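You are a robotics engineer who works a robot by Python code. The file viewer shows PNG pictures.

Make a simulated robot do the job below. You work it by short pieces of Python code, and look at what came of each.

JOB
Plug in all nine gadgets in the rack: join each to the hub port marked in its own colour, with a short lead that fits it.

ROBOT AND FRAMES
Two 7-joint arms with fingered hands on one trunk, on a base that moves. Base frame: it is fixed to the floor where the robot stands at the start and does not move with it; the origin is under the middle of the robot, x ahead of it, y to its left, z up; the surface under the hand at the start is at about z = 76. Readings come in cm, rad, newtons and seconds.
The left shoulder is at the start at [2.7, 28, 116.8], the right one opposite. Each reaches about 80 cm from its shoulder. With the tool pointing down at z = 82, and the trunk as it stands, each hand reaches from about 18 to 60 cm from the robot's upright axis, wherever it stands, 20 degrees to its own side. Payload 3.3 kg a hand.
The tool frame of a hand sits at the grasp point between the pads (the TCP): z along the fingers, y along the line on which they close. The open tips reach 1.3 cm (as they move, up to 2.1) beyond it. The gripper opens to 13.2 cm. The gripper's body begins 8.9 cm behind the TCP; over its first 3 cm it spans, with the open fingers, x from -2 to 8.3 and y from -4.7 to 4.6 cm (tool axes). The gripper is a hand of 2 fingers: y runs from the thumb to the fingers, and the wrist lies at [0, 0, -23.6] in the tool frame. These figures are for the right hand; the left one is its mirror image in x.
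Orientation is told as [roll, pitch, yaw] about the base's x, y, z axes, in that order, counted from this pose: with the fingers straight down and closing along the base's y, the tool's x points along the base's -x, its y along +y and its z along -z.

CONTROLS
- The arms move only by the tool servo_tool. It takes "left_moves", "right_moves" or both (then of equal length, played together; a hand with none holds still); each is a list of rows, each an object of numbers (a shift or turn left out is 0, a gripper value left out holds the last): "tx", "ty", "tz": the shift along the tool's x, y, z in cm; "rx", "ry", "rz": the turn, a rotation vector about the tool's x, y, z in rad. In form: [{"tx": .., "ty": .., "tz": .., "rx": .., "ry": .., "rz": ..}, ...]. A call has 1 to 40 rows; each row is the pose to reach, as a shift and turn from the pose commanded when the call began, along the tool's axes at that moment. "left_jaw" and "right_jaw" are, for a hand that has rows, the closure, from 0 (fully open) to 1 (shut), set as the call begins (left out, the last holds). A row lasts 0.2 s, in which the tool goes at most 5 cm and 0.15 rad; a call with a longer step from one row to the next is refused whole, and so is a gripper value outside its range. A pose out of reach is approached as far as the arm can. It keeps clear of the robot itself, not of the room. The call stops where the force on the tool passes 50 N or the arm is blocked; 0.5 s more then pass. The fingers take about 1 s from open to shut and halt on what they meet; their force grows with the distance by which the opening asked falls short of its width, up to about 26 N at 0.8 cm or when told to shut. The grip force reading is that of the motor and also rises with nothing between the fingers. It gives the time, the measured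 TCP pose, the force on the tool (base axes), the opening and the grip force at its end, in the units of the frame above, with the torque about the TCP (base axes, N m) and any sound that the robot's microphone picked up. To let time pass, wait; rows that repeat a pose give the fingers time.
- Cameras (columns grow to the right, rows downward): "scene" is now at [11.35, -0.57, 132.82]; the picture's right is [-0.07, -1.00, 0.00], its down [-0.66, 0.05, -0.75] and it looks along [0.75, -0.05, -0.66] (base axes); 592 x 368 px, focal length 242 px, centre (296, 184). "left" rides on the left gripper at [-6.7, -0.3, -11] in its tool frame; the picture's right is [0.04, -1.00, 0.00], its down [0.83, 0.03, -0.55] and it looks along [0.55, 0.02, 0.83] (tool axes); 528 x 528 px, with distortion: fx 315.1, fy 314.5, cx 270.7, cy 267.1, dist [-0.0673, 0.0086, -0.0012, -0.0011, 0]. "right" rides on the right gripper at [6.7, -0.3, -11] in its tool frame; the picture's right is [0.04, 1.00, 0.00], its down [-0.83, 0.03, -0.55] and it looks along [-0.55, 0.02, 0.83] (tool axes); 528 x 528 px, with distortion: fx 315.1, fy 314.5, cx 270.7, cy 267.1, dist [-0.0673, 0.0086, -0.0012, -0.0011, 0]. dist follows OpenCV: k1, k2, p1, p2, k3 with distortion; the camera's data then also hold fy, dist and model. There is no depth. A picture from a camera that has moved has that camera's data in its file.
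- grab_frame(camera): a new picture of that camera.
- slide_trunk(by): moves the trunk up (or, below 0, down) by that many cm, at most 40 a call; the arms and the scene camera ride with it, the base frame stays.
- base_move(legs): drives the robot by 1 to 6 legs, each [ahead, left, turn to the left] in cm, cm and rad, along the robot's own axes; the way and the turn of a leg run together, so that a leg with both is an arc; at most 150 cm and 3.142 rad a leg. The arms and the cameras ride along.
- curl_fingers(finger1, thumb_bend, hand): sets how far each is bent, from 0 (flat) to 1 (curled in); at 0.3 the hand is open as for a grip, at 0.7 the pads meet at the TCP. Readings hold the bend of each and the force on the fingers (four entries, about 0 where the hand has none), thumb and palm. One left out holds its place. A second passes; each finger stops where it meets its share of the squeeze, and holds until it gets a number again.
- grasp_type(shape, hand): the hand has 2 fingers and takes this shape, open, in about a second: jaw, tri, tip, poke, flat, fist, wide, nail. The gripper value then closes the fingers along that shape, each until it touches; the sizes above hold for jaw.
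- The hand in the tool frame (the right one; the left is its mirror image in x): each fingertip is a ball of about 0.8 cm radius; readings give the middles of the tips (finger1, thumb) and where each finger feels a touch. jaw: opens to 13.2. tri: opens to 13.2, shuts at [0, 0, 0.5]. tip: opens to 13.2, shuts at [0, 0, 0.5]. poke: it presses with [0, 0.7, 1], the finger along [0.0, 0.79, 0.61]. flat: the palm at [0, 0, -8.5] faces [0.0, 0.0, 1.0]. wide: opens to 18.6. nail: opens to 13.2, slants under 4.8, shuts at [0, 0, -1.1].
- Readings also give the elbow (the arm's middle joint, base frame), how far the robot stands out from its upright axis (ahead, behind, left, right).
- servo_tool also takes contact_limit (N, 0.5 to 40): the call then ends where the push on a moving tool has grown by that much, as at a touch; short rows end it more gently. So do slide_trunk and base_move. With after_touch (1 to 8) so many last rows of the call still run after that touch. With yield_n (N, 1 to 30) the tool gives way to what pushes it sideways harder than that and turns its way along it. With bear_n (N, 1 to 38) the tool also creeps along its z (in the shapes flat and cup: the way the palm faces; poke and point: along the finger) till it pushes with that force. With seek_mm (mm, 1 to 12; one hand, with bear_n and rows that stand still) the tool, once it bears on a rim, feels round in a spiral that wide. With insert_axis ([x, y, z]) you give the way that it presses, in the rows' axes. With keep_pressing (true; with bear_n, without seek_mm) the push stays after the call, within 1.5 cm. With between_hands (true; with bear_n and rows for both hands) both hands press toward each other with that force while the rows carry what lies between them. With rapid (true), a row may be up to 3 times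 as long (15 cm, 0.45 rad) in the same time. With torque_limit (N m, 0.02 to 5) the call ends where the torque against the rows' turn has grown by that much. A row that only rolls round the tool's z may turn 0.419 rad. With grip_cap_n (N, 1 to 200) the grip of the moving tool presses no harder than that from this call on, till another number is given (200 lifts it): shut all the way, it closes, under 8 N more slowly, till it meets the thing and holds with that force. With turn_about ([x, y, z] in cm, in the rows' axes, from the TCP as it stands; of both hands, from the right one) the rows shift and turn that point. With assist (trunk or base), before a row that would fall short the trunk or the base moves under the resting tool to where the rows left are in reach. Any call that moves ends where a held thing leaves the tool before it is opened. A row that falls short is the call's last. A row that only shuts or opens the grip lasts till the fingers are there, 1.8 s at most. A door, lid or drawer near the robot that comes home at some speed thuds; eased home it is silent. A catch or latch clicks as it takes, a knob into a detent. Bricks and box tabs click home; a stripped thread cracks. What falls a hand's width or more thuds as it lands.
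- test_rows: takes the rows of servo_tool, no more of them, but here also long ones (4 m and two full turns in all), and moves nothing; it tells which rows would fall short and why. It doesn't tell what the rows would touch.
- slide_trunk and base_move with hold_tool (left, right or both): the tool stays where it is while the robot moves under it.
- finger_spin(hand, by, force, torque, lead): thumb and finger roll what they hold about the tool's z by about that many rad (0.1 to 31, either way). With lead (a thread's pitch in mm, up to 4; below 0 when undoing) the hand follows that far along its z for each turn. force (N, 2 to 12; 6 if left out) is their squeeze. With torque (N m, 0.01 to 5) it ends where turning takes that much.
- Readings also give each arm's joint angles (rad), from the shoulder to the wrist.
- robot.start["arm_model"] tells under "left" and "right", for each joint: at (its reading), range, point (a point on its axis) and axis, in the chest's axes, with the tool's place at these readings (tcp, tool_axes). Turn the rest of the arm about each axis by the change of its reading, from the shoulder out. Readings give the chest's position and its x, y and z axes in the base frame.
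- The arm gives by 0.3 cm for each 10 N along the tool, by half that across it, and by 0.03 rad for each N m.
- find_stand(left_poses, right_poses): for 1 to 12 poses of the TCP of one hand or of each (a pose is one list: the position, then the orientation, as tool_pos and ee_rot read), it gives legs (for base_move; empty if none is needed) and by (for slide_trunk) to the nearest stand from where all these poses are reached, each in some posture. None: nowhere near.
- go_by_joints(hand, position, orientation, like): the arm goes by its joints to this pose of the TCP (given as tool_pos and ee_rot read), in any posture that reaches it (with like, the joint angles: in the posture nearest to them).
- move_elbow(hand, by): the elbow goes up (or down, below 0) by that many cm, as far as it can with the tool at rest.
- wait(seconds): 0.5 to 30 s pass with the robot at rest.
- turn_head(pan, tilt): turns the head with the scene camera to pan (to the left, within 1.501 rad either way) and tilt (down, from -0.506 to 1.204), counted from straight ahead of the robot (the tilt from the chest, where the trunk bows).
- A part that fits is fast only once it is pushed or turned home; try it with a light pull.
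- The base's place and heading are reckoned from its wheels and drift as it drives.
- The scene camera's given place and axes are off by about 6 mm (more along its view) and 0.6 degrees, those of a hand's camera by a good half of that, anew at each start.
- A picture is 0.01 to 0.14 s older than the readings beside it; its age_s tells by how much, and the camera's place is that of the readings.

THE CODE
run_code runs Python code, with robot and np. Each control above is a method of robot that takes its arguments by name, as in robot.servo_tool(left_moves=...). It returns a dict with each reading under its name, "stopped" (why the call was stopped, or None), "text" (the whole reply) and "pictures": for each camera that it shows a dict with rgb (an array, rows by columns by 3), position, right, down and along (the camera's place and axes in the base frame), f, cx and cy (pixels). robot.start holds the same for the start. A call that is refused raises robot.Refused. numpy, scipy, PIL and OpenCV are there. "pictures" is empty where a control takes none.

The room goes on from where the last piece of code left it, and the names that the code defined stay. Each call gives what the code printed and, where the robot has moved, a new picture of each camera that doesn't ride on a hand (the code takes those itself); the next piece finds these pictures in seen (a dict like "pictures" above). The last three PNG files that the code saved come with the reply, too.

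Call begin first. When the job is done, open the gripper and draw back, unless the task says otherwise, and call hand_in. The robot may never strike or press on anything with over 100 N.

Request:
begin()

```text
The code runs in /workdir/runs/start0.
clock: 0.0
left_tool_pos: [37.03, 17.63, 114.71]
left_ee_rot: [0.001, 0.002, 0.0]
left_wrist_force: [0.1, -0.4, 0.2]
left_moment: [0.02, 0.01, 0.0]
left_finger_gap: 13.2
left_gripper_force: 0.0
left_shape: jaw
left_bend: [0.3, 0.3]
left_finger forces: [0.0, 0.0, 0.0, 0.0, 0.0, 0.0]
left_fingertips: [[0.04, 7.39, 0.48], [0.0, -7.53, 0.58]]
left_joint angles: [2.625, 0.168, -2.093, 1.475, -1.463, 1.014, -2.058]
left_elbow: [19.06, 30.27, 140.93]
right_tool_pos: [39.16, -11.85, 117.01]
right_ee_rot: [-0.001, 0.002, 0.001]
right_wrist_force: [0.1, 0.3, 0.0]
right_moment: [-0.01, 0.01, -0.01]
right_finger_gap: 13.18
right_gripper_force: 0.0
right_shape: jaw
right_bend: [0.3, 0.3]
right_finger forces: [0.0, 0.0, 0.1, 0.0, 0.0, 0.0]
right_fingertips: [[-0.02, 7.35, 0.5], [-0.01, -7.4, 0.52]]
right_joint angles: [2.651, -0.182, -2.372, 1.096, -1.452, 1.328, 0.88]
right_elbow: [18.56, -20.83, 140.31]
trunk travel left (down, up): [-45.0, 31.1]
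robot x, y, heading: [-0.02, -0.42, -0.003]
stands out: [46.2, 28.0, 37.5, 34.0]
chest position: [1.02, 0.07, 116.87]
chest axes: [[0.9993, 0.0, -0.0368], [0.0, 1.0, -0.0005], [0.0368, 0.0005, 0.9993]]
head pan, tilt: [-0.072, 0.719]
at 0 s; pictures: scene
```

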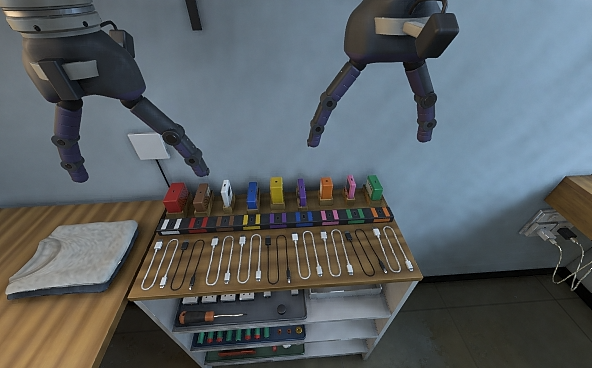

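```python
import cv2, os, json
from PIL import Image
print(robot.start.keys())
print(robot.start['arm_model'])
def save(p,name,scale=2,crop=None):
    im=p['rgb'] if isinstance(p,dict) else p
    if crop: im=im[crop[1]:crop[3],crop[0]:crop[2]]
    im=cv2.resize(im,None,fx=scale,fy=scale,interpolation=cv2.INTER_CUBIC)
    Image.fromarray(im).save(name)
r=robot.grab_frame(camera='scene'); print(r.keys()); p=r['pictures']['scene']; print({k:v for k,v in p.items() if k!='rgb'})
save(p,'s.png',5,(120,160,430,310))
for c in ['left','right']:
    r=robot.grab_frame(camera=c); p=r['pictures'][c]; print({k:v for k,v in p.items() if k!='rgb'})
    save(p,c+'.png',2)
```

```text
dict_keys(['stopped', 'text', 'clock', 'left_tool_pos', 'left_ee_rot', 'left_wrist_force', 'left_moment', 'left_finger_gap', 'left_gripper_force', 'left_shape', 'left_bend', 'left_finger forces', 'left_fingertips', 'left_joint angles', 'left_elbow', 'right_tool_pos', 'right_ee_rot', 'right_wrist_force', 'right_moment', 'right_finger_gap', 'right_gripper_force', 'right_shape', 'right_bend', 'right_finger forces', 'right_fingertips', 'right_joint angles', 'right_elbow', 'trunk travel left (down, up)', 'robot x, y, heading', 'stands out', 'chest position', 'chest axes', 'head pan, tilt', 'pictures', 'arm_model'])
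{'left': {'at': [2.62515, 0.1679, -2.093, 1.47568, -1.46189, 1.01369, -2.05862], 'range': [[-1.15192, 2.96706], [-0.40143, 2.56563], [-2.56563, 2.56563], [0.03491, 2.51327], [-1.46608, 1.46608], [-2.00713, 2.00713], [-3.00197, 3.00197]], 'point': [[1.59, 21.36, 0.1], [1.59, 27.97, 0.1], [5.82, 29.42, 7.6], [17.11, 30.4, 24.78], [29.22, 14.57, 26.5], [34.67, 17.39, 22.97], [34.88, 17.4, 17.47]], 'axis': [[0.0, -1.0, -0.0005], [-0.8713, -0.0002, 0.4908], [-0.4839, -0.1667, -0.8591], [0.7142, 0.4921, -0.4978], [-0.4337, -0.2472, -0.8665], [-0.4686, 0.8833, -0.0175], [-0.0389, -0.0009, 0.9992]], 'slides': [False, False, False, False, False, False, False], 'tcp': [35.59, 17.42, -0.65], 'tool_axes': [[-0.9992, -0.0002, -0.0389], [-0.0003, 1.0, 0.0009], [0.0389, 0.0009, -0.9992]]}, 'right': {'at': [2.65116, -0.18134, -2.37173, 1.09676, -1.45229, 1.32872, 0.87895], 'range': [[-1.15192, 2.96706], [-0.40143, 2.56563], [-2.56563, 2.56563], [0.03491, 2.51327], [-1.46608, 1.46608], [-2.00713, 2.00713], [-3.00197, 3.00197]], 'point': [[1.59, -21.47, 0.08], [1.59, -28.08, 0.07], [5.61, -26.5, 7.67], [16.62, -20.9, 24.12], [31.34, -7.64, 26.88], [36.7, -12.02, 25.39], [36.91, -12.03, 19.9]], 'axis': [[0.0, -1.0, -0.0005], [0.8838, 0.0002, -0.4679], [0.4602, 0.1799, 0.8694], [-0.6757, 0.7062, 0.2116], [0.1466, -0.1525, 0.9774], [0.6375, 0.7701, 0.0245], [0.039, -0.0005, -0.9992]], 'slides': [False, False, False, False, False, False, False], 'tcp': [37.62, -12.03, 1.78], 'tool_axes': [[-0.9992, 0.0, -0.039], [0.0, 1.0, -0.0005], [0.039, -0.0005, -0.9992]]}}
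dict_keys(['stopped', 'text', 'taken', 'pictures'])
{'position': array([ 11.35,  -0.57, 132.82]), 'right': array([-7.190e-02, -9.974e-01,  7.000e-04]), 'down': array([-0.6591,  0.047 , -0.7506]), 'along': array([ 0.7486, -0.0544, -0.6608]), 'f': 241.8, 'cx': 296.0, 'cy': 184.0, 'age_s': 0.024}
{'position': array([ 43.71,  17.31, 125.77]), 'right': array([-0.0405, -0.9992,  0.0012]), 'down': array([-0.8327,  0.0344,  0.5528]), 'along': array([-0.5523,  0.0213, -0.8333]), 'f': 315.1, 'cx': 270.7, 'cy': 267.1, 'fy': 314.5, 'dist': array([-0.0673,  0.0086, -0.0012, -0.0011,  0.    ]), 'model': 'radial', 'age_s': 0.045}
{'position': array([ 32.46, -12.21, 128.05]), 'right': array([-0.0412,  0.9992, -0.0017]), 'down': array([0.8337, 0.0353, 0.5511]), 'along': array([ 0.5507,  0.0213, -0.8345]), 'f': 315.1, 'cx': 270.7, 'cy': 267.1, 'fy': 314.5, 'dist': array([-0.0673,  0.0086, -0.0012, -0.0011,  0.    ]), 'model': 'radial', 'age_s': 0.037}
at 0 s; pictures: s.png, left.png, right.png
```

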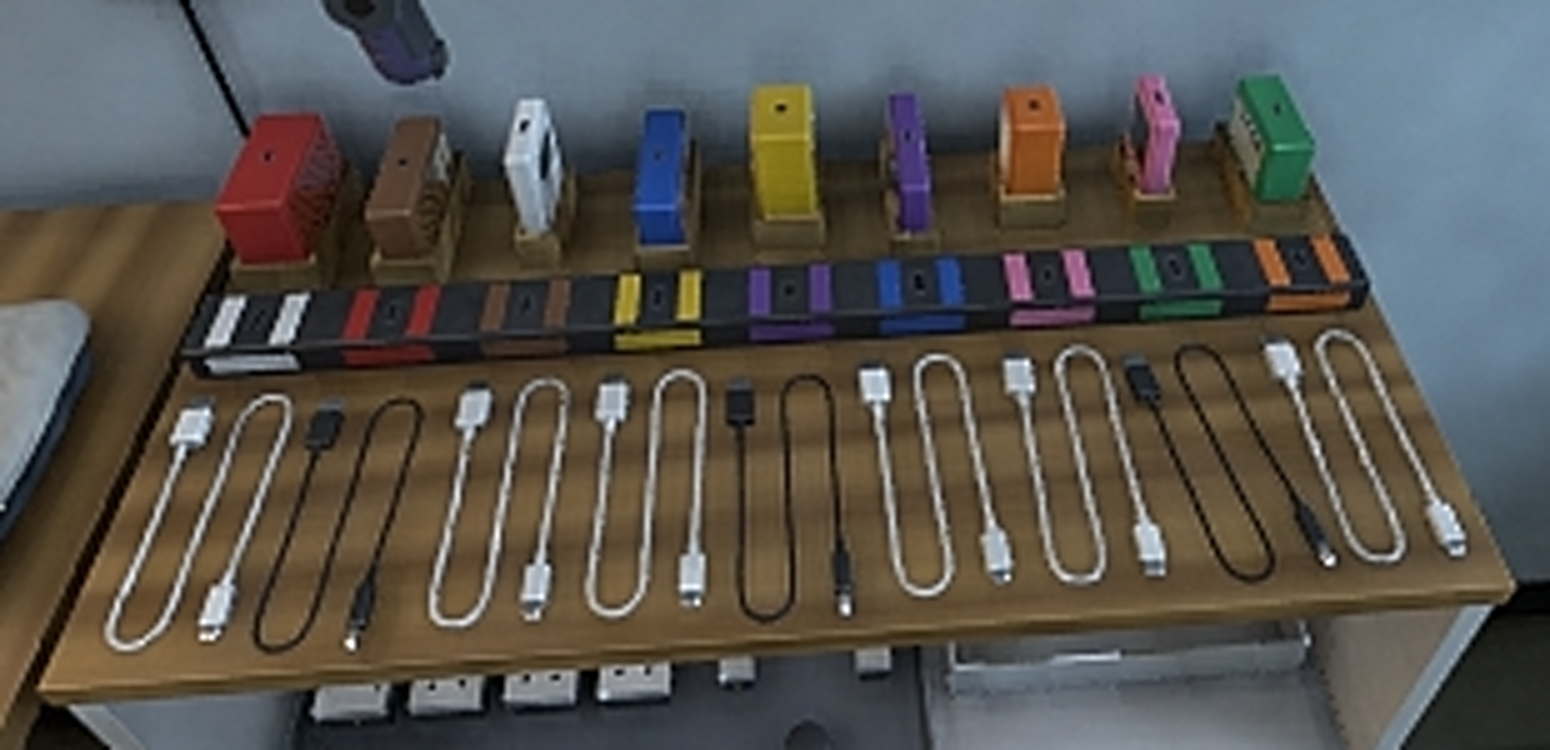

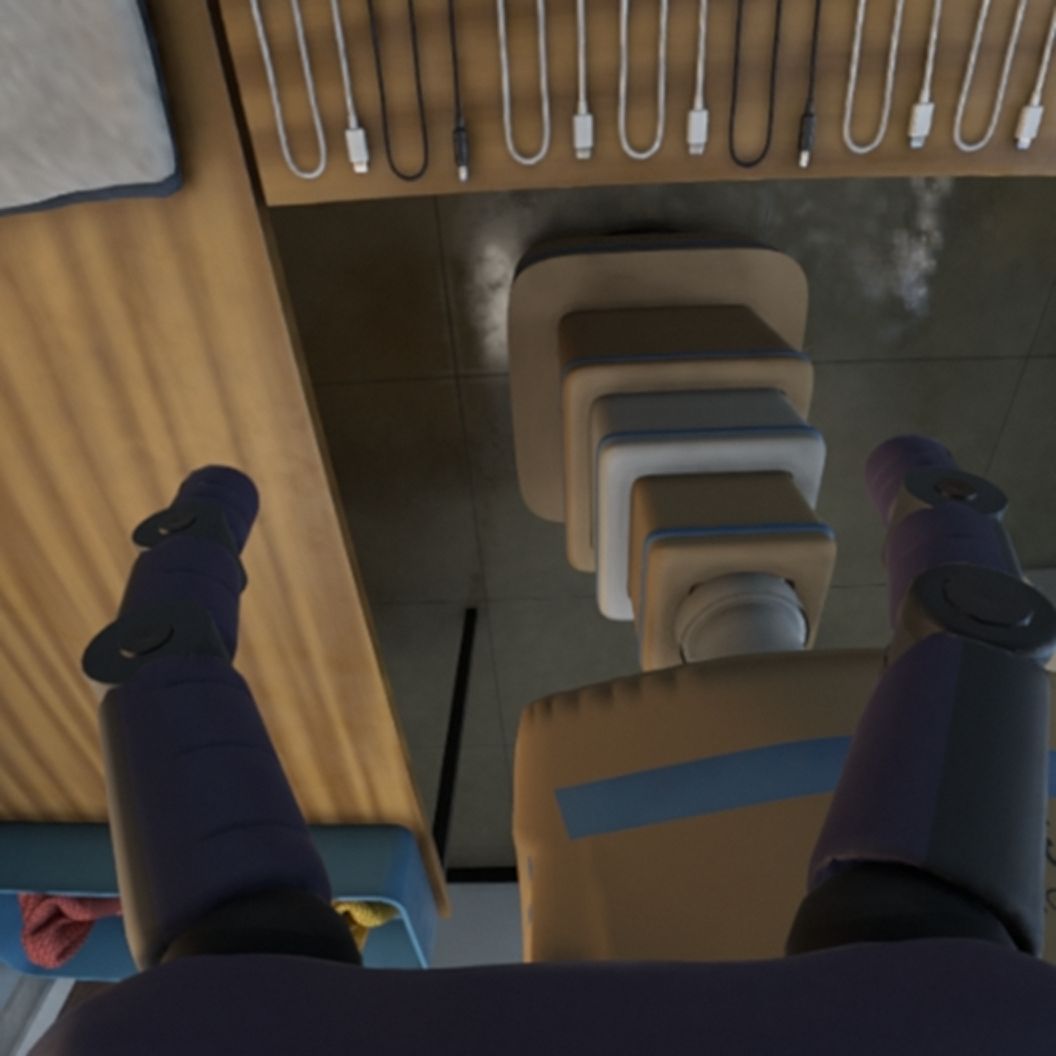

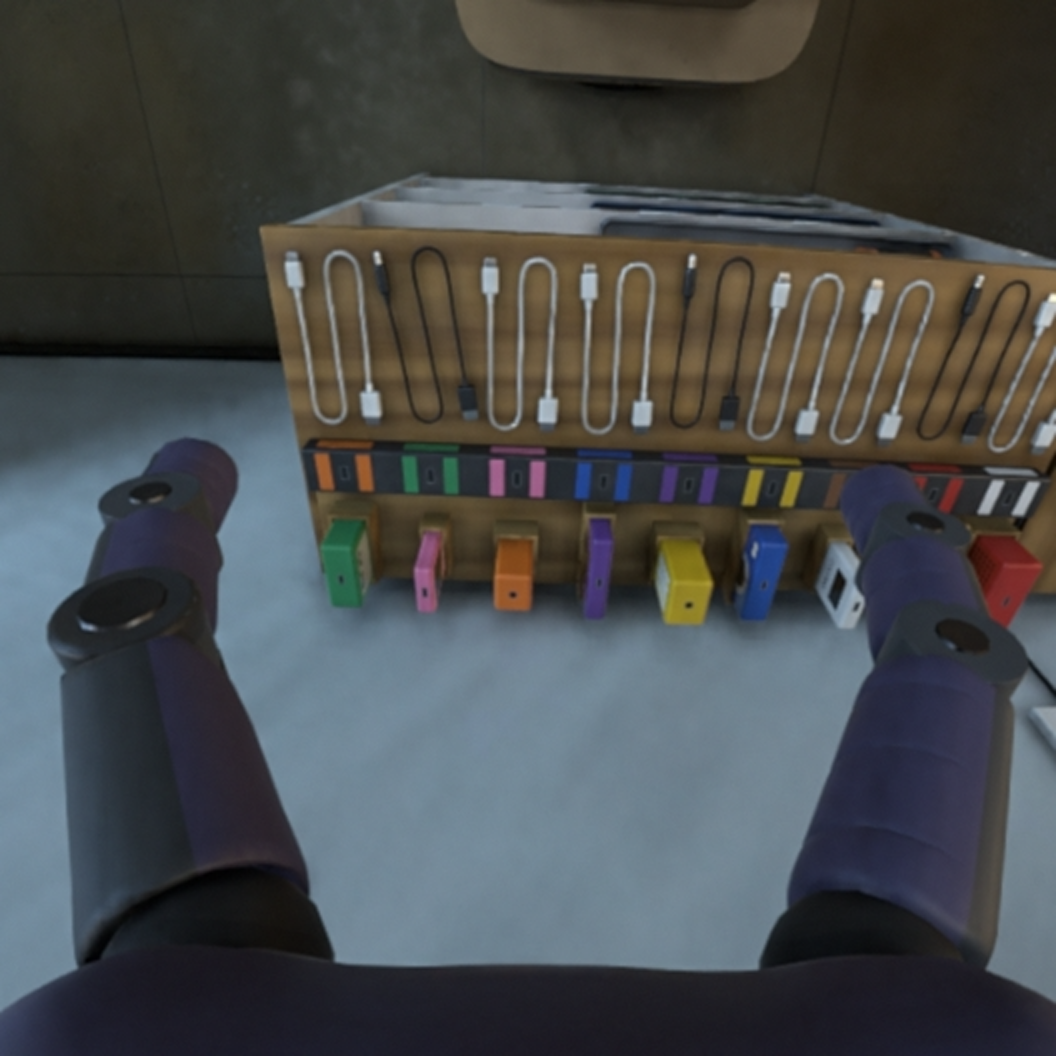

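```python
from scipy.spatial.transform import Rotation as Rot
np.set_printoptions(precision=3,suppress=True,linewidth=160)
R0=np.diag([-1.,1,-1])
def Rof(e): return Rot.from_euler('xyz',e).as_matrix()@R0
def eof(R): return Rot.from_matrix(R@R0.T).as_euler('xyz')
def KD(p):
    K=np.array([[p['f'],0,p['cx']],[0,p.get('fy',p['f']),p['cy']],[0,0,1.]])
    return K,np.array(p.get('dist',np.zeros(5)),float)
def camR(p):
    M=np.array([p['right'],p['down'],p['along']]).T
    u,s,vt=np.linalg.svd(M); return u@vt
def ray(p,uv):
    K,D=KD(p); n=cv2.undistortPoints(np.array([[uv]],float),K,D)[0,0]
    d=camR(p)@np.array([n[0],n[1],1]); return np.array(p['position'],float),d/np.linalg.norm(d)
def onz(p,uv,z):
    o,d=ray(p,uv); return o+d*(z-o[2])/d[2]
def proj(p,X):
    K,D=KD(p); X=np.atleast_2d(np.array(X,float)); Xc=(X-p['position'])@camR(p)
    return cv2.projectPoints(Xc,np.zeros(3),np.zeros(3),K,D)[0][:,0].squeeze()
def tri(obs):
    A=np.zeros((3,3));b=np.zeros(3)
    for p,uv in obs:
        o,d=ray(p,uv); M=np.eye(3)-np.outer(d,d); A+=M;b+=M@o
    X=np.linalg.solve(A,b); return X,[np.round(proj(p,X)-uv,1) for p,uv in obs]
def grab(c): return robot.grab_frame(camera=c)['pictures'][c]
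S0=grab('scene');RR0=grab('right');L0=grab('left')
f=lambda u,v:(120+(u+.5)/5-.5,160+(v+.5)/5-.5)
g=lambda u,v:((u+.5)/2-.5,(v+.5)/2-.5)
for n,a,b in [('corner',f(1513,585),g(261,227)),('green',f(1276,108),g(341,579)),('yellow',f(781,107),g(688,605)),('orange',f(1033,104),g(513,594)),('hub or',f(1300,258),g(344,472)),('hub yel',f(658,298),g(772,488)),('hub wh',f(258,320),g(1009,497)),('A9',f(1281,358),g(371,404)),('A5',f(740,408),g(730,412))]:
    print(n,*tri([(S0,a),(RR0,b)]))
for n,a in [('fl',f(40,690)),('fr',f(1513,585)),('br',f(1300,150)),('bl',f(240,200))]: print(n,onz(S0,a,76))
print(robot.start['text'])
```

```text
corner [ 39.559 -34.332  74.745] [array([-1.6, -0.3]), array([-2.3, -1. ])]
green [ 67.536 -29.306  83.039] [array([-1.1, -0.4]), array([-1.8, -1. ])]
yellow [66.937  1.683 85.678] [array([-0.7, -0.8]), array([-1.2, -1.5])]
orange [ 67.009 -13.625  84.873] [array([-0.9, -0.7]), array([-1.4, -1.3])]
hub or [ 59.333 -29.277  77.982] [array([-1.1, -0.4]), array([-1.7, -0.9])]
hub yel [59.072  9.486 78.119] [array([-1., -1.]), array([-1.5, -1.7])]
hub wh [58.628 32.155 78.677] [array([-0.9, -1.2]), array([-1.6, -1.8])]
A9 [ 53.648 -26.746  75.775] [array([-1.1, -0.4]), array([-1.7, -0.9])]
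A5 [52.915  4.886 75.509] [array([-1.4, -1.3]), array([-2.1, -2.2])]
fl [38.756 36.547 76.   ]
fr [ 38.845 -33.959  76.   ]
br [ 70.731 -33.943  76.   ]
bl [70.948 37.728 76.   ]
clock: 0.0
left_tool_pos: [37.03, 17.63, 114.71]
left_ee_rot: [0.001, 0.002, 0.0]
left_wrist_force: [0.1, -0.4, 0.2]
left_moment: [0.02, 0.01, 0.0]
left_finger_gap: 13.2
left_gripper_force: 0.0
left_shape: jaw
left_bend: [0.3, 0.3]
left_finger forces: [0.0, 0.0, 0.0, 0.0, 0.0, 0.0]
left_fingertips: [[0.04, 7.39, 0.48], [0.0, -7.53, 0.58]]
left_joint angles: [2.625, 0.168, -2.093, 1.475, -1.463, 1.014, -2.058]
left_elbow: [19.06, 30.27, 140.93]
right_tool_pos: [39.16, -11.85, 117.01]
right_ee_rot: [-0.001, 0.002, 0.001]
right_wrist_force: [0.1, 0.3, 0.0]
right_moment: [-0.01, 0.01, -0.01]
right_finger_gap: 13.18
right_gripper_force: 0.0
right_shape: jaw
right_bend: [0.3, 0.3]
right_finger forces: [0.0, 0.0, 0.1, 0.0, 0.0, 0.0]
right_fingertips: [[-0.02, 7.35, 0.5], [-0.01, -7.4, 0.52]]
right_joint angles: [2.651, -0.182, -2.372, 1.096, -1.452, 1.328, 0.88]
right_elbow: [18.56, -20.83, 140.31]
trunk travel left (down, up): [-45.0, 31.1]
robot x, y, heading: [-0.02, -0.42, -0.003]
stands out: [46.2, 28.0, 37.5, 34.0]
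chest position: [1.02, 0.07, 116.87]
chest axes: [[0.9993, 0.0, -0.0368], [0.0, 1.0, -0.0005], [0.0368, 0.0005, 0.9993]]
head pan, tilt: [-0.072, 0.719]
at 0 s; pictures: none, as the robot has not moved
```

```python
import time
ST=dict(robot.start)
def upd(r):
    for k,v in r.items():
        if k not in('pictures',): ST[k]=v
    return r
def pose(h): return np.array(ST[h+'_tool_pos'],float),Rof(ST[h+'_ee_rot'])
def mkrows(p0,R0_,wps,step=4.0,rstep=0.13):
    rows=[];pp,Rp=p0,R0_
    for (p,R) in wps:
        p=np.array(p,float)
        rv=Rot.from_matrix(Rp.T@R).as_rotvec()
        n=max(1,int(np.ceil(max(np.linalg.norm(p-pp)/step,np.linalg.norm(rv)/rstep)-1e-9)))
        for i in range(1,n+1):
            pi=pp+(p-pp)*i/n; Ri=Rp@Rot.from_rotvec(rv*i/n).as_matrix()
            t=R0_.T@(pi-p0); w=Rot.from_matrix(R0_.T@Ri).as_rotvec()
            rows.append(dict(tx=float(t[0]),ty=float(t[1]),tz=float(t[2]),rx=float(w[0]),ry=float(w[1]),rz=float(w[2])))
        pp,Rp=p,R
    return rows
def test(h,wps,step=4.0,rstep=0.13):
    p0,Rr=pose(h); rows=mkrows(p0,Rr,wps,step,rstep)
    r=robot.test_rows(**{h+'_moves':rows}); return r['text']
def brief(h):
    print(h,'t',ST['clock'],'pos',ST[h+'_tool_pos'],'rot',ST[h+'_ee_rot'],'F',ST[h+'_wrist_force'],'gap',ST[h+'_finger_gap'],'gf',ST[h+'_gripper_force'],'stop',ST['stopped'])
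Rd=Rof([0,0,0])
print(test('right',[([54,-24,98],Rd)]))
print(test('right',[([54,-24,98],Rd),([54,28,98],Rd)]))
print(test('left',[([30,35,112],Rd)]))
```

```text
right hand would fall short: row 7 (row 7: joint 3 at its end (1 is at the shoulder); short by 2.5 cm and 0.0 rad; another posture of the arm reaches the last pose; with assist the robot looks for a place from which the rows are in reach)
right fingertips at the last pose, as now bent (base frame): [[53.9, -16.8, 97.6], [53.9, -31.6, 97.6]]
right hand would fall short: row 7, 8, 9, 10, 11, 12, 13, 14, 15, 16, 17, 18, 19, 20 (row 7: joint 3 at its end (1 is at the shoulder); short by 2.5 cm and 0.0 rad; no clear posture reaches the last pose from here; it does with the base 31.8 cm ahead and 31.8 to the left; with assist the robot looks for a place from which the rows are in reach)
right fingertips at the last pose, as now bent (base frame): [[53.9, 35.2, 97.6], [53.9, 20.4, 97.6]]
every row is in reach
left fingertips at the last pose, as now bent (base frame): [[29.9, 42.2, 111.5], [29.9, 27.3, 111.5]]
at 0 s; pictures: scene
```

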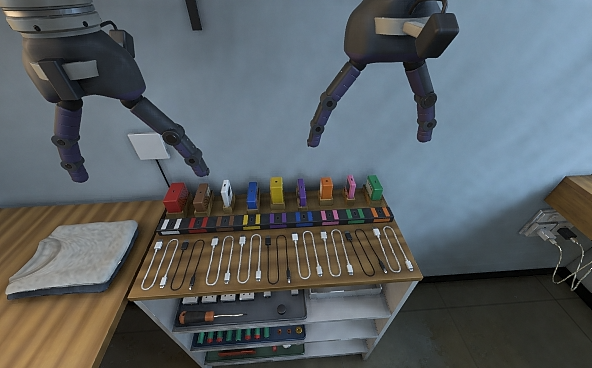

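```python
ims=[]
for pan,tilt in [(1.0,0.9),(0,1.2),(-1.0,0.9),(0,0.1)]:
    r=upd(robot.turn_head(pan=pan,tilt=tilt)); p=grab('scene'); ims.append(p['rgb'])
upd(robot.turn_head(pan=0,tilt=0.8))
save(np.vstack([np.hstack(ims[:2]),np.hstack(ims[2:])]),'room.png',1.5)
AM=robot.start['arm_model']
def fk(h,q,chest=None,full=False):
    m=AM[h]; P=np.array(m['point'],float);A=np.array(m['axis'],float);A/=np.linalg.norm(A,axis=1)[:,None]
    R=np.eye(3);t=np.zeros(3);pts=[];axs=[]
    for i in range(7):
        pts.append(R@P[i]+t);axs.append(R@A[i])
        Ri=Rot.from_rotvec(A[i]*(q[i]-m['at'][i])).as_matrix()
        t=R@(P[i]-Ri@P[i])+t;R=R@Ri
    p=R@np.array(m['tcp'])+t; Rt=R@np.array(m['tool_axes']).T
    if chest is None: chest=(np.array(ST['chest position']),np.array(ST['chest axes']).T)
    cp,cR=chest
    if full: return cR@p+cp,cR@Rt,np.array(pts)@cR.T+cp,np.array(axs)@cR.T
    return cR@p+cp,cR@Rt
for h in['left','right']:
    print(fk(h,ST[h+'_joint angles'],full=True),pose(h))
print(ST['text'])
```

```text
(array([ 36.567,  17.54 , 114.899]), array([[-1.   , -0.002,  0.002],
       [-0.002,  1.   ,  0.001],
       [-0.002,  0.001, -1.   ]]), array([[  2.613,  21.44 , 116.901],
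       [  2.613,  28.05 , 116.897],
       [  7.117,  29.505, 124.235],
       [ 19.035,  30.497, 140.984],
       [ 31.22 ,  14.683, 142.266],
       [ 36.529,  17.514, 138.536],
       [ 36.534,  17.524, 133.032]]), array([[-0.   , -1.   ,  0.   ],
       [-0.853,  0.   ,  0.523],
       [-0.515, -0.167, -0.841],
       [ 0.695,  0.493, -0.524],
       [-0.465, -0.248, -0.85 ],
       [-0.471,  0.882, -0.   ],
       [-0.002, -0.001,  1.   ]])) (array([ 37.03,  17.66, 114.7 ]), array([[-1.   ,  0.   , -0.002],
       [ 0.   ,  1.   ,  0.001],
       [ 0.002,  0.001, -1.   ]]))
(array([ 38.666, -11.979, 117.291]), array([[-1.   , -0.001,  0.001],
       [-0.001,  1.   , -0.003],
       [-0.001, -0.003, -1.   ]]), array([[  2.612, -21.39 , 116.902],
       [  2.611, -28.   , 116.895],
       [  6.892, -26.385, 124.344],
       [ 18.473, -20.719, 140.373],
       [ 33.337,  -7.511, 142.556],
       [ 38.634, -11.914, 140.919],
       [ 38.638, -11.937, 135.425]]), array([[-0.   , -1.   ,  0.   ],
       [ 0.867, -0.   , -0.498],
       [ 0.49 ,  0.184,  0.852],
       [-0.665,  0.711,  0.229],
       [ 0.178, -0.147,  0.973],
       [ 0.64 ,  0.769, -0.001],
       [ 0.001, -0.003, -1.   ]])) (array([ 39.14, -11.86, 117.05]), array([[-1.   , -0.001, -0.002],
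       [-0.001,  1.   , -0.001],
       [ 0.002, -0.001, -1.   ]]))
clock: 8.2
left_tool_pos: [37.03, 17.66, 114.7]
left_ee_rot: [0.001, 0.002, 0.0]
left_wrist_force: [0.3, -0.2, -0.2]
left_moment: [0.01, 0.01, 0.01]
left_finger_gap: 13.2
left_gripper_force: 0.1
left_shape: jaw
left_bend: [0.3, 0.3]
left_finger forces: [0.0, 0.0, 0.0, 0.1, 0.0, 0.0]
left_fingertips: [[0.04, 7.39, 0.48], [0.0, -7.53, 0.58]]
left_joint angles: [2.625, 0.168, -2.094, 1.475, -1.463, 1.014, -2.059]
left_elbow: [19.06, 30.27, 140.93]
right_tool_pos: [39.14, -11.86, 117.05]
right_ee_rot: [-0.001, 0.002, 0.001]
right_wrist_force: [-0.1, -0.1, -0.2]
right_moment: [-0.02, -0.02, 0.0]
right_finger_gap: 13.18
right_gripper_force: 0.1
right_shape: jaw
right_bend: [0.3, 0.3]
right_finger forces: [0.0, 0.0, 0.1, 0.0, 0.1, 0.1]
right_fingertips: [[-0.02, 7.35, 0.5], [-0.01, -7.4, 0.52]]
right_joint angles: [2.653, -0.185, -2.379, 1.096, -1.45, 1.335, 0.876]
right_elbow: [18.56, -20.83, 140.31]
trunk travel left (down, up): [-45.0, 31.1]
robot x, y, heading: [-0.02, -0.42, -0.003]
stands out: [46.2, 28.0, 37.5, 34.0]
chest position: [1.02, 0.08, 116.87]
chest axes: [[0.9993, 0.0, -0.0368], [0.0, 1.0, -0.0005], [0.0368, 0.0005, 0.9993]]
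head pan, tilt: [0.0, 0.801]
at 8 s; pictures: scene, room.png
```

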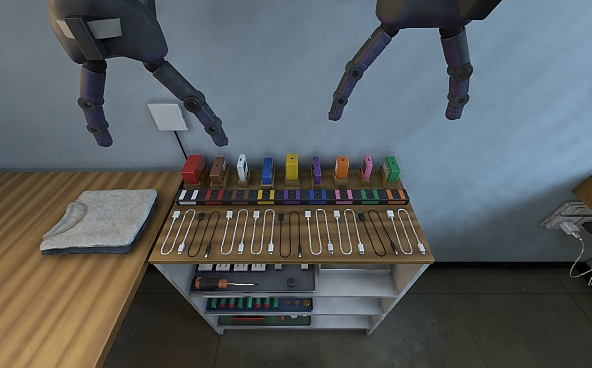

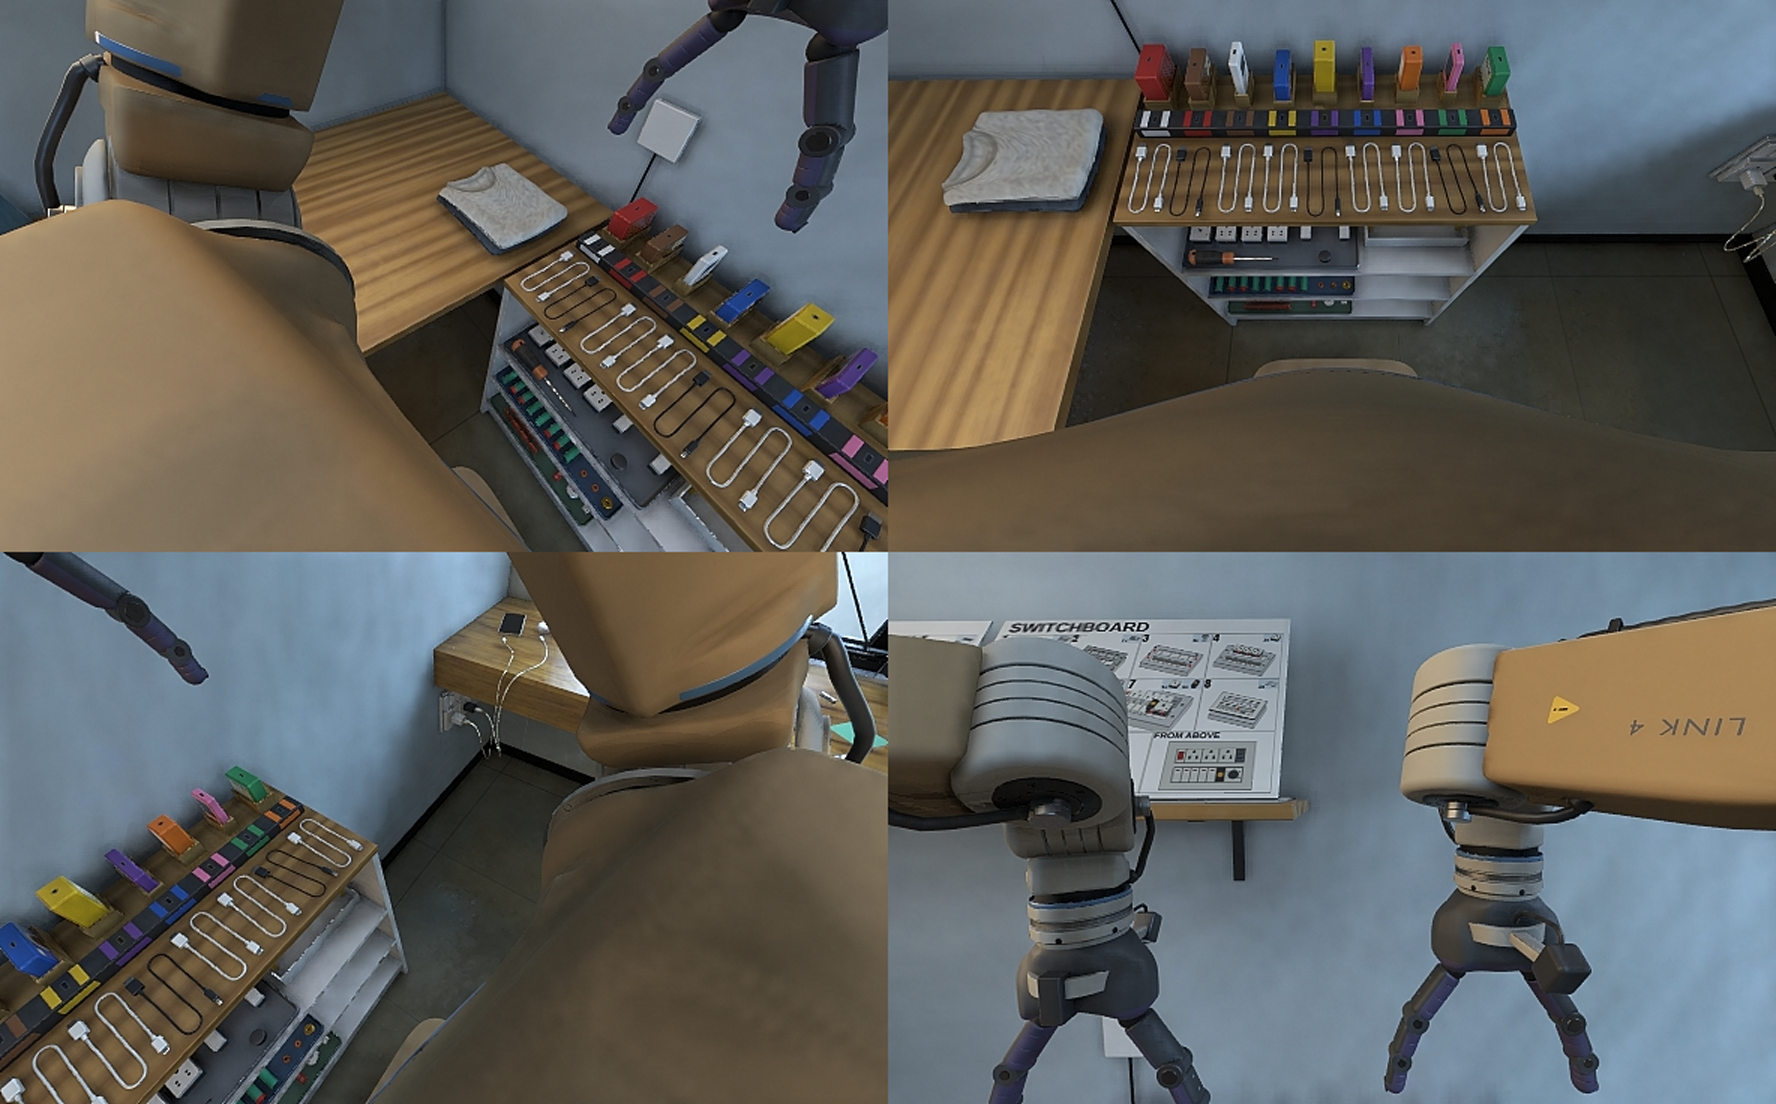

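```python
_AM={}
for h in ['left','right']:
    m=AM[h];A=np.array(m['axis'],float);A/=np.linalg.norm(A,axis=1)[:,None]
    Ks=np.array([[[0,-a[2],a[1]],[a[2],0,-a[0]],[-a[1],a[0],0]] for a in A])
    _AM[h]=(np.array(m['point'],float),A,Ks,Ks@Ks,np.array(m['at']),np.array(m['tcp'],float),np.array(m['tool_axes']).T,np.array(m['range']))
I3=np.eye(3)
def chest_now(): return np.array(ST['chest position'],float),np.array(ST['chest axes'],float).T
def fk(h,q,chest=None):
    P,A,K,K2,at,tcp,TA,rg=_AM[h]
    cp,cR=chest if chest is not None else chest_now()
    d=np.asarray(q)-at; Rs=I3+np.sin(d)[:,None,None]*K+(1-np.cos(d))[:,None,None]*K2
    R=cR;t=cp;pts=np.zeros((7,3));axs=np.zeros((7,3))
    for i in range(7):
        pts[i]=R@P[i]+t;axs[i]=R@A[i]
        Rn=R@Rs[i]; t=pts[i]-Rn@P[i]; R=Rn
    return R@tcp+t,R@TA,pts,axs
def rlog(R): return cv2.Rodrigues(R)[0].ravel()
def margin(h,q):
    rg=_AM[h][7]; return np.minimum(q-rg[:,0],rg[:,1]-q)
def ik(h,p,R,q0,chest=None,it=60,center=0.0):
    rg=_AM[h][7];q=np.array(q0,float);mid=rg.mean(1);half=(rg[:,1]-rg[:,0])/2
    for k in range(it):
        pp,Rp,pts,axs=fk(h,q,chest)
        e=np.r_[(p-pp)/30,rlog(R@Rp.T)]
        err=np.linalg.norm(e)
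        if err<1e-3 and (center==0 or k>it-8): break
        J=np.vstack([np.cross(axs,pp-pts).T/30,axs.T])
        Ji=J.T@np.linalg.inv(J@J.T+1e-3*np.eye(6))
        dq=Ji@e
        if center and k<it-12:
            mg=margin(h,q); g=-np.sign(q-mid)*np.exp(-mg/0.25)
            dq+=center*(np.eye(7)-np.linalg.pinv(J)@J)@g
        n=np.abs(dq).max()
        if n>0.4: dq*=0.4/n
        q=np.clip(q+dq,rg[:,0],rg[:,1])
    return q,err
rng=np.random.default_rng(0)
def iks(h,p,R,chest=None,n=12):
    rg=_AM[h][7];out=[]
    for i in range(n):
        q0=rg[:,0]+(rg[:,1]-rg[:,0])*(0.15+0.7*rng.random(7))
        q,e=ik(h,np.array(p,float),R,q0,chest,center=0.5)
        if e<3e-3 and all(np.abs(q-o[1]).max()>0.4 for o in out): out.append((margin(h,q).min(),q,fk(h,q,chest)[2][3]))
    out.sort(key=lambda x:-x[0]); return out
t=time.time()
for y in[-26,-10,5,20]:
    print(y)
    for o in iks('right',[52,y,96],Rd): print('  ',round(o[0],2),o[1],o[2])
for y in[-10,5,20,32]:
    print('L',y)
    for o in iks('left',[52,y,96],Rof([0,0,np.pi])): print('  ',round(o[0],2),o[1],o[2])
print(time.time()-t)
```

```text
-26
   0.14 [ 2.031  0.108 -2.421  0.873 -1.213  0.827  0.731] [ 30.022 -29.279 127.029]
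-10
5
20
L -10
L 5
L 20
   0.12 [ 2.027 -0.037 -2.449  0.834 -1.156  0.898  0.872] [ 29.978  25.15  126.82 ]
   0.02 [ 2.023 -0.254  2.55   0.794  1.211  0.883  2.643] [ 29.673  22.247 126.373]
L 32
   0.13 [ 2.038 -0.066  2.437  0.883  1.175  0.851  2.344] [ 29.988  27.954 127.207]
   0.11 [ 2.022  0.208 -2.454  0.829 -1.251  0.824  0.57 ] [ 29.877  32.311 126.604]
3.534470558166504
at 8 s; pictures: none, as the robot has not moved
```

```python
for z in[15,20,25,30]:
    print(z,onz(L0,g(660,246),z),onz(L0,g(508,330),z),onz(L0,g(808,320),z),onz(RR0,g(640,82),z))
print('wall/floor',onz(RR0,g(100,345),0),onz(RR0,g(100,357),0),onz(S0,(500,275),0))
print('tower',[onz(L0,g(660,306),z) for z in (40,50,60)])
print(robot.find_stand(right_poses=[[67,-29,90,0.7,0,1.57]])['text'])
print(robot.find_stand(right_poses=[[67,-29,90,-0.7,0,1.57]])['text'])
print(robot.find_stand(right_poses=[[67,0,90,0,0,0]])['text'])
print(robot.find_stand(left_poses=[[67,32,90,0,0,0]])['text'])
for h in['left','right']:
    P=np.array(AM[h]['point']);print(np.linalg.norm(P[3]-P[1]),np.linalg.norm(P[5]-P[3]))
    for e in[0.035,0.2,0.5,1,1.5,2,2.5]:
        q=np.array(AM[h]['at']);q[3]=e;o=fk(h,q);print(e,np.linalg.norm(o[2][5]-o[2][1]))
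```

```text
15 [26.242 -1.501 15.   ] [13.402 24.305 15.   ] [ 13.443 -28.231  15.   ] [25.466  2.024 15.   ]
20 [27.03  -0.652 20.   ] [14.77  23.989 20.   ] [ 14.81  -26.176  20.   ] [25.776  1.395 20.   ]
25 [27.819  0.197 25.   ] [16.138 23.673 25.   ] [ 16.176 -24.12   25.   ] [26.085  0.765 25.   ]
30 [28.607  1.046 30.   ] [17.506 23.357 30.   ] [ 17.542 -22.064  30.   ] [26.394  0.136 30.   ]
wall/floor [  73.265 -103.426    0.   ] [  75.86  -104.282    0.   ] [  73.33  -124.308    0.   ]
tower [array([22.673,  2.346, 40.   ]), array([25.126,  4.091, 50.   ]), array([27.578,  5.836, 60.   ])]
legs: [[7.5, -15.0, 0.0], [0.0, 0.0, 1.047]]
by: -10.0
legs: [[7.5, 0.0, 0.0]]
by: 0.0
legs: [[7.5, 15.0, 0.0], [0.0, 0.0, 0.524]]
by: 0.0
legs: [[7.5, 0.0, 0.0], [0.0, 0.0, -0.524]]
by: 0.0
29.255387538024515 21.92919971179979
0.035 50.27751499060851
0.2 50.508116826675945
0.5 50.08961756301616
1 47.03419382420341
1.5 41.24430946358463
2 33.177398560635645
2.5 23.62497690278382
29.255013245596047 21.992582840585143
0.035 50.346829197181656
0.2 50.57679172416115
0.5 50.15541968859211
1 47.09039456501968
1.5 41.285054269967425
2 33.196818342848175
2.5 23.616173207318187
at 8 s; pictures: scene
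```

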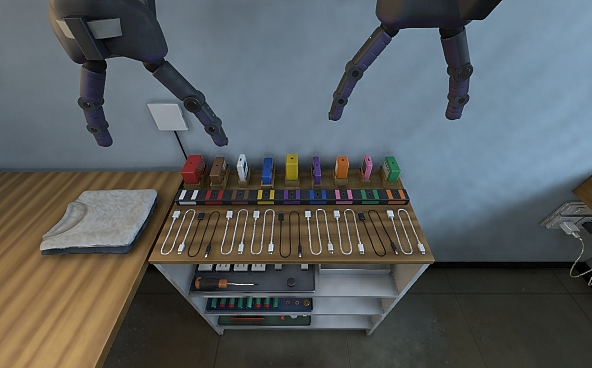

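```python
r=upd(robot.base_move(legs=[[7,0,0]],contact_limit=10));print(r['text'])
r=upd(robot.slide_trunk(by=-8));print(r['text'])
```

```text
clock: 10.2
left_tool_pos: [44.01, 17.55, 114.56]
left_ee_rot: [0.001, 0.002, 0.0]
left_wrist_force: [-0.2, 1.5, 1.1]
left_moment: [0.0, 0.0, -0.02]
left_finger_gap: 13.2
left_gripper_force: 0.1
left_shape: jaw
left_bend: [0.3, 0.3]
left_finger forces: [0.0, 0.1, 0.1, 0.0, 0.0, 0.1]
left_fingertips: [[0.04, 7.39, 0.48], [0.0, -7.53, 0.58]]
left_joint angles: [2.627, 0.169, -2.093, 1.478, -1.463, 1.014, -2.058]
left_elbow: [25.78, 30.45, 140.79]
right_tool_pos: [46.05, -11.78, 117.04]
right_ee_rot: [-0.001, 0.004, 0.001]
right_wrist_force: [0.6, -0.3, 0.0]
right_moment: [0.01, 0.0, 0.0]
right_finger_gap: 13.18
right_gripper_force: 0.2
right_shape: jaw
right_bend: [0.3, 0.3]
right_finger forces: [0.1, 0.0, 0.1, 0.0, 0.0, 0.0]
right_fingertips: [[-0.02, 7.35, 0.5], [-0.01, -7.4, 0.52]]
right_joint angles: [2.655, -0.183, -2.375, 1.098, -1.452, 1.333, 0.878]
right_elbow: [25.47, -20.8, 140.38]
trunk travel left (down, up): [-45.0, 31.1]
robot x, y, heading: [6.99, 0.15, -0.001]
stands out: [46.2, 28.3, 37.6, 34.0]
chest position: [8.1, 0.07, 116.76]
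chest axes: [[0.9993, 0.0004, -0.0374], [-0.0004, 1.0, -0.0005], [0.0374, 0.0005, 0.9993]]
head pan, tilt: [0.0, 0.801]
clock: 11.7
left_tool_pos: [43.9, 17.65, 106.71]
left_ee_rot: [0.001, 0.002, 0.002]
left_wrist_force: [-0.4, -0.6, -0.1]
left_moment: [0.01, -0.03, 0.0]
left_finger_gap: 13.2
left_gripper_force: 0.1
left_shape: jaw
left_bend: [0.3, 0.3]
left_finger forces: [0.0, 0.0, 0.1, 0.0, 0.0, 0.0]
left_fingertips: [[0.04, 7.39, 0.48], [0.0, -7.53, 0.58]]
left_joint angles: [2.665, 0.187, -2.068, 1.51, -1.468, 1.007, -2.033]
left_elbow: [26.52, 30.82, 132.69]
right_tool_pos: [45.98, -11.82, 109.1]
right_ee_rot: [-0.001, 0.002, 0.001]
right_wrist_force: [1.0, -0.5, 0.4]
right_moment: [-0.01, -0.03, -0.01]
right_finger_gap: 13.18
right_gripper_force: 0.1
right_shape: jaw
right_bend: [0.3, 0.3]
right_finger forces: [0.1, 0.0, 0.0, 0.1, 0.0, 0.0]
right_fingertips: [[-0.02, 7.35, 0.5], [-0.01, -7.4, 0.52]]
right_joint angles: [2.705, -0.147, -2.33, 1.155, -1.422, 1.302, 0.942]
right_elbow: [26.06, -21.66, 132.78]
trunk travel left (down, up): [-37.0, 39.1]
robot x, y, heading: [6.97, 0.15, -0.001]
stands out: [46.1, 28.3, 38.0, 33.9]
chest position: [8.55, 0.06, 108.82]
chest axes: [[0.9976, 0.0004, -0.0693], [-0.0004, 1.0, -0.0004], [0.0693, 0.0004, 0.9976]]
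head pan, tilt: [0.0, 0.801]
at 12 s; pictures: scene
```

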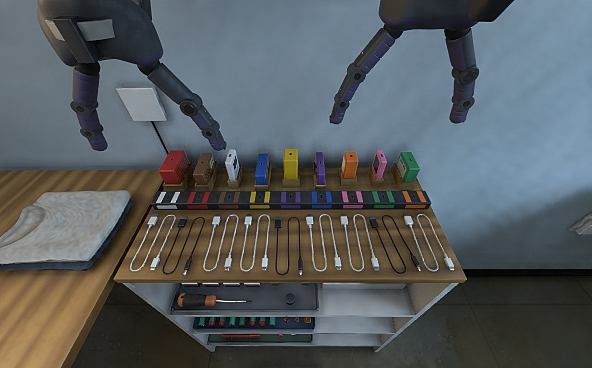

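```python
def fkb(h,Q,chest=None):
    P,A,K,K2,at,tcp,TA,rg=_AM[h]
    cp,cR=chest if chest is not None else chest_now()
    N=len(Q);d=Q-at
    R=np.broadcast_to(cR,(N,3,3));t=np.broadcast_to(cp,(N,3));pts=np.zeros((N,7,3));axs=np.zeros((N,7,3))
    for i in range(7):
        pts[:,i]=R@P[i]+t;axs[:,i]=R@A[i]
        R=R@(I3+np.sin(d[:,i])[:,None,None]*K[i]+(1-np.cos(d[:,i]))[:,None,None]*K2[i]); t=pts[:,i]-R@P[i]
    return R@tcp+t,R@TA,pts,axs
def ikb(h,p,R,Q,chest=None,it=50,center=0.3):
    rg=_AM[h][7];mid=rg.mean(1);Q=Q.copy()
    for k in range(it):
        pp,Rp,pts,axs=fkb(h,Q,chest)
        e=np.concatenate([(p-pp)/30,Rot.from_matrix(R@Rp.transpose(0,2,1)).as_rotvec()],1)
        J=np.concatenate([np.cross(axs,pp[:,None]-pts)/30,axs],2).transpose(0,2,1)
        mg=np.minimum(Q-rg[:,0],rg[:,1]-Q)
        W=np.clip(mg/0.15,0.15,1)
        JW=J*W[:,None,:]
        Ji=JW.transpose(0,2,1)@np.linalg.inv(JW@J.transpose(0,2,1)+(3e-3 if k<it-10 else 2e-4)*np.eye(6))
        dq=(Ji@e[:,:,None])[:,:,0]
        if center and k<it-10:
            g_=-np.sign(Q-mid)*np.exp(-mg/0.3)
            dq+=center*(g_-(Ji@(J@g_[:,:,None]))[:,:,0])
        n=np.abs(dq).max(1,keepdims=True); dq*=np.minimum(1,0.5/np.maximum(n,1e-9))
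        Q=np.clip(Q+dq,rg[:,0],rg[:,1])
    return Q,np.linalg.norm(e,axis=1),pts
def iks(h,p,R,chest=None,n=40):
    rg=_AM[h][7];Q=rg[:,0]+(rg[:,1]-rg[:,0])*(0.1+0.8*rng.random((n,7)))
    Q,e,pts=ikb(h,np.array(p,float),R,Q,chest)
    mg=np.minimum(Q-rg[:,0],rg[:,1]-Q).min(1);out=[]
    for i in np.argsort(-mg):
        if e[i]<4e-3 and all(np.abs(Q[i]-o[1]).max()>0.5 for o in out): out.append((mg[i],Q[i],pts[i,3]))
    return out
def show(h,p,R,chest=None,k=4):
    print(h,p,eof(R))
    for o in iks(h,p,R,chest)[:k]: print('    ',round(o[0],2),o[1],o[2])
t=time.time()
for y in[-26,-10,5]: show('right',[55,y,95],Rof([0,-0.1,0]))
for y in[-10,5,20,32]: show('left',[55,y,95],Rof([0,-0.1,0])@Rot.from_rotvec([0,0,np.pi]).as_matrix())
print(time.time()-t)
```

```text
right [55, -26, 95] [ 0.  -0.1  0. ]
     0.25 [ 2.355  0.334 -2.265  1.404 -1.214  0.647  0.982] [ 32.59  -35.495 126.008]
     0.05 [ 2.459 -0.35   2.513  1.461  0.998  0.734  2.142] [ 30.812 -19.59  127.709]
right [55, -10, 95] [ 0.  -0.1  0. ]
     0.3 [ 2.32  -0.105 -2.251  1.166 -1.104  0.815  1.264] [ 33.551 -22.76  125.543]
right [55, 5, 95] [ 0.  -0.1  0. ]
left [55, -10, 95] [ 0.     0.1   -3.142]
left [55, 5, 95] [ 0.     0.1   -3.142]
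     0.11 [ 2.313 -0.288 -2.34   1.002 -1.021  0.951  1.341] [ 32.693  17.823 124.375]
left [55, 20, 95] [ 0.     0.1   -3.142]
     0.3 [ 2.343  0.188 -2.237  1.366 -1.169  0.687  1.115] [ 33.352  31.275 126.295]
left [55, 32, 95] [ 0.     0.1   -3.142]
     0.2 [ 2.362  0.453 -2.303  1.376 -1.266  0.624  0.811] [ 31.667  38.875 125.367]
     0.14 [ 2.395 -0.264  2.347  1.427  1.092  0.704  2.057] [ 32.288  22.38  127.047]
0.6925733089447021
at 12 s; pictures: none, as the robot has not moved
```

```python
CMD={}
def cmdpose(h):
    return CMD[h] if h in CMD else pose(h)
def go(h,wps,step=4.0,rstep=0.13,check=True,hold=0,fresh=False,**kw):
    if isinstance(wps,tuple): wps=[wps]
    p0,Rr=pose(h) if fresh else cmdpose(h)
    rows=mkrows(p0,Rr,wps,step,rstep); rows+= [rows[-1]]*hold
    assert len(rows)<=40,len(rows)
    if check:
        tx=robot.test_rows(**{h+'_moves':rows})['text']
        if 'every row is in reach' not in tx: raise RuntimeError(tx)
    r=upd(robot.servo_tool(**{h+'_moves':rows},**kw))
    if r['stopped'] or any(k in kw for k in('bear_n','yield_n','seek_mm')): CMD.pop(h,None)
    else: CMD[h]=(np.array(wps[-1][0],float),wps[-1][1])
    if r['stopped']: print('STOPPED',r['stopped'])
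    return r
def gj(h,p,R,like=None):
    kw={} if like is None else dict(like=[float(x) for x in like])
    r=upd(robot.go_by_joints(hand=h,position=[float(x) for x in p],orientation=[float(x) for x in eof(R)],**kw)); CMD.pop(h,None)
    if r['stopped']: print('STOPPED',r['stopped'])
    return r
PICS={}
def snap(h,name=None):
    p=grab(h)
    if h!='scene': p['tool']=pose(h); p['hand']=h
    p['base']=list(ST['robot x, y, heading'])
    if name: PICS[name]=p
    return p
r=go('right',([57,-22,94],Rof([0,-0.1,0])),hold=2);print(r['text'])
p=snap('right','r1');save(p,'a.png',2.5)
```

```text
clock: 14.1
left_tool_pos: [43.94, 17.6, 106.66]
left_ee_rot: [0.001, 0.002, 0.0]
left_wrist_force: [0.2, 0.4, 1.3]
left_mean force: [0.17, -0.04, 0.19]
left_moment: [-0.01, -0.01, -0.01]
left_finger_gap: 13.2
left_gripper_force: 0.1
left_shape: jaw
left_bend: [0.3, 0.3]
left_finger forces: [0.0, 0.1, 0.0, 0.0, 0.0, 0.1]
left_fingertips: [[0.04, 7.39, 0.48], [0.0, -7.53, 0.58]]
left_joint angles: [2.663, 0.19, -2.065, 1.515, -1.466, 1.005, -2.028]
left_elbow: [26.24, 31.06, 133.01]
right_tool_pos: [57.0, -22.18, 94.4]
right_ee_rot: [0.0, -0.1, -0.001]
right_wrist_force: [-0.5, -0.3, 0.2]
right_mean force: [0.47, -0.17, -0.06]
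right_moment: [-0.03, 0.06, 0.04]
right_finger_gap: 13.18
right_gripper_force: 0.2
right_shape: jaw
right_bend: [0.3, 0.3]
right_finger forces: [0.0, 0.0, 0.1, 0.0, 0.1, 0.0]
right_fingertips: [[-0.02, 7.35, 0.5], [-0.01, -7.4, 0.52]]
right_joint angles: [2.328, 0.197, -2.302, 1.307, -1.141, 0.707, 1.047]
right_elbow: [33.88, -31.75, 125.78]
right joints allow a turn about the tool's z of: [2.094, -4.189]
trunk travel left (down, up): [-37.0, 39.1]
robot x, y, heading: [6.97, 0.15, -0.001]
stands out: [53.1, 28.3, 38.0, 39.2]
chest position: [8.7, 0.04, 108.77]
chest axes: [[0.9976, 0.0004, -0.0699], [-0.0004, 1.0, 0.0001], [0.0699, -0.0001, 0.9976]]
head pan, tilt: [0.0, 0.801]
at 14 s; pictures: scene, a.png
```

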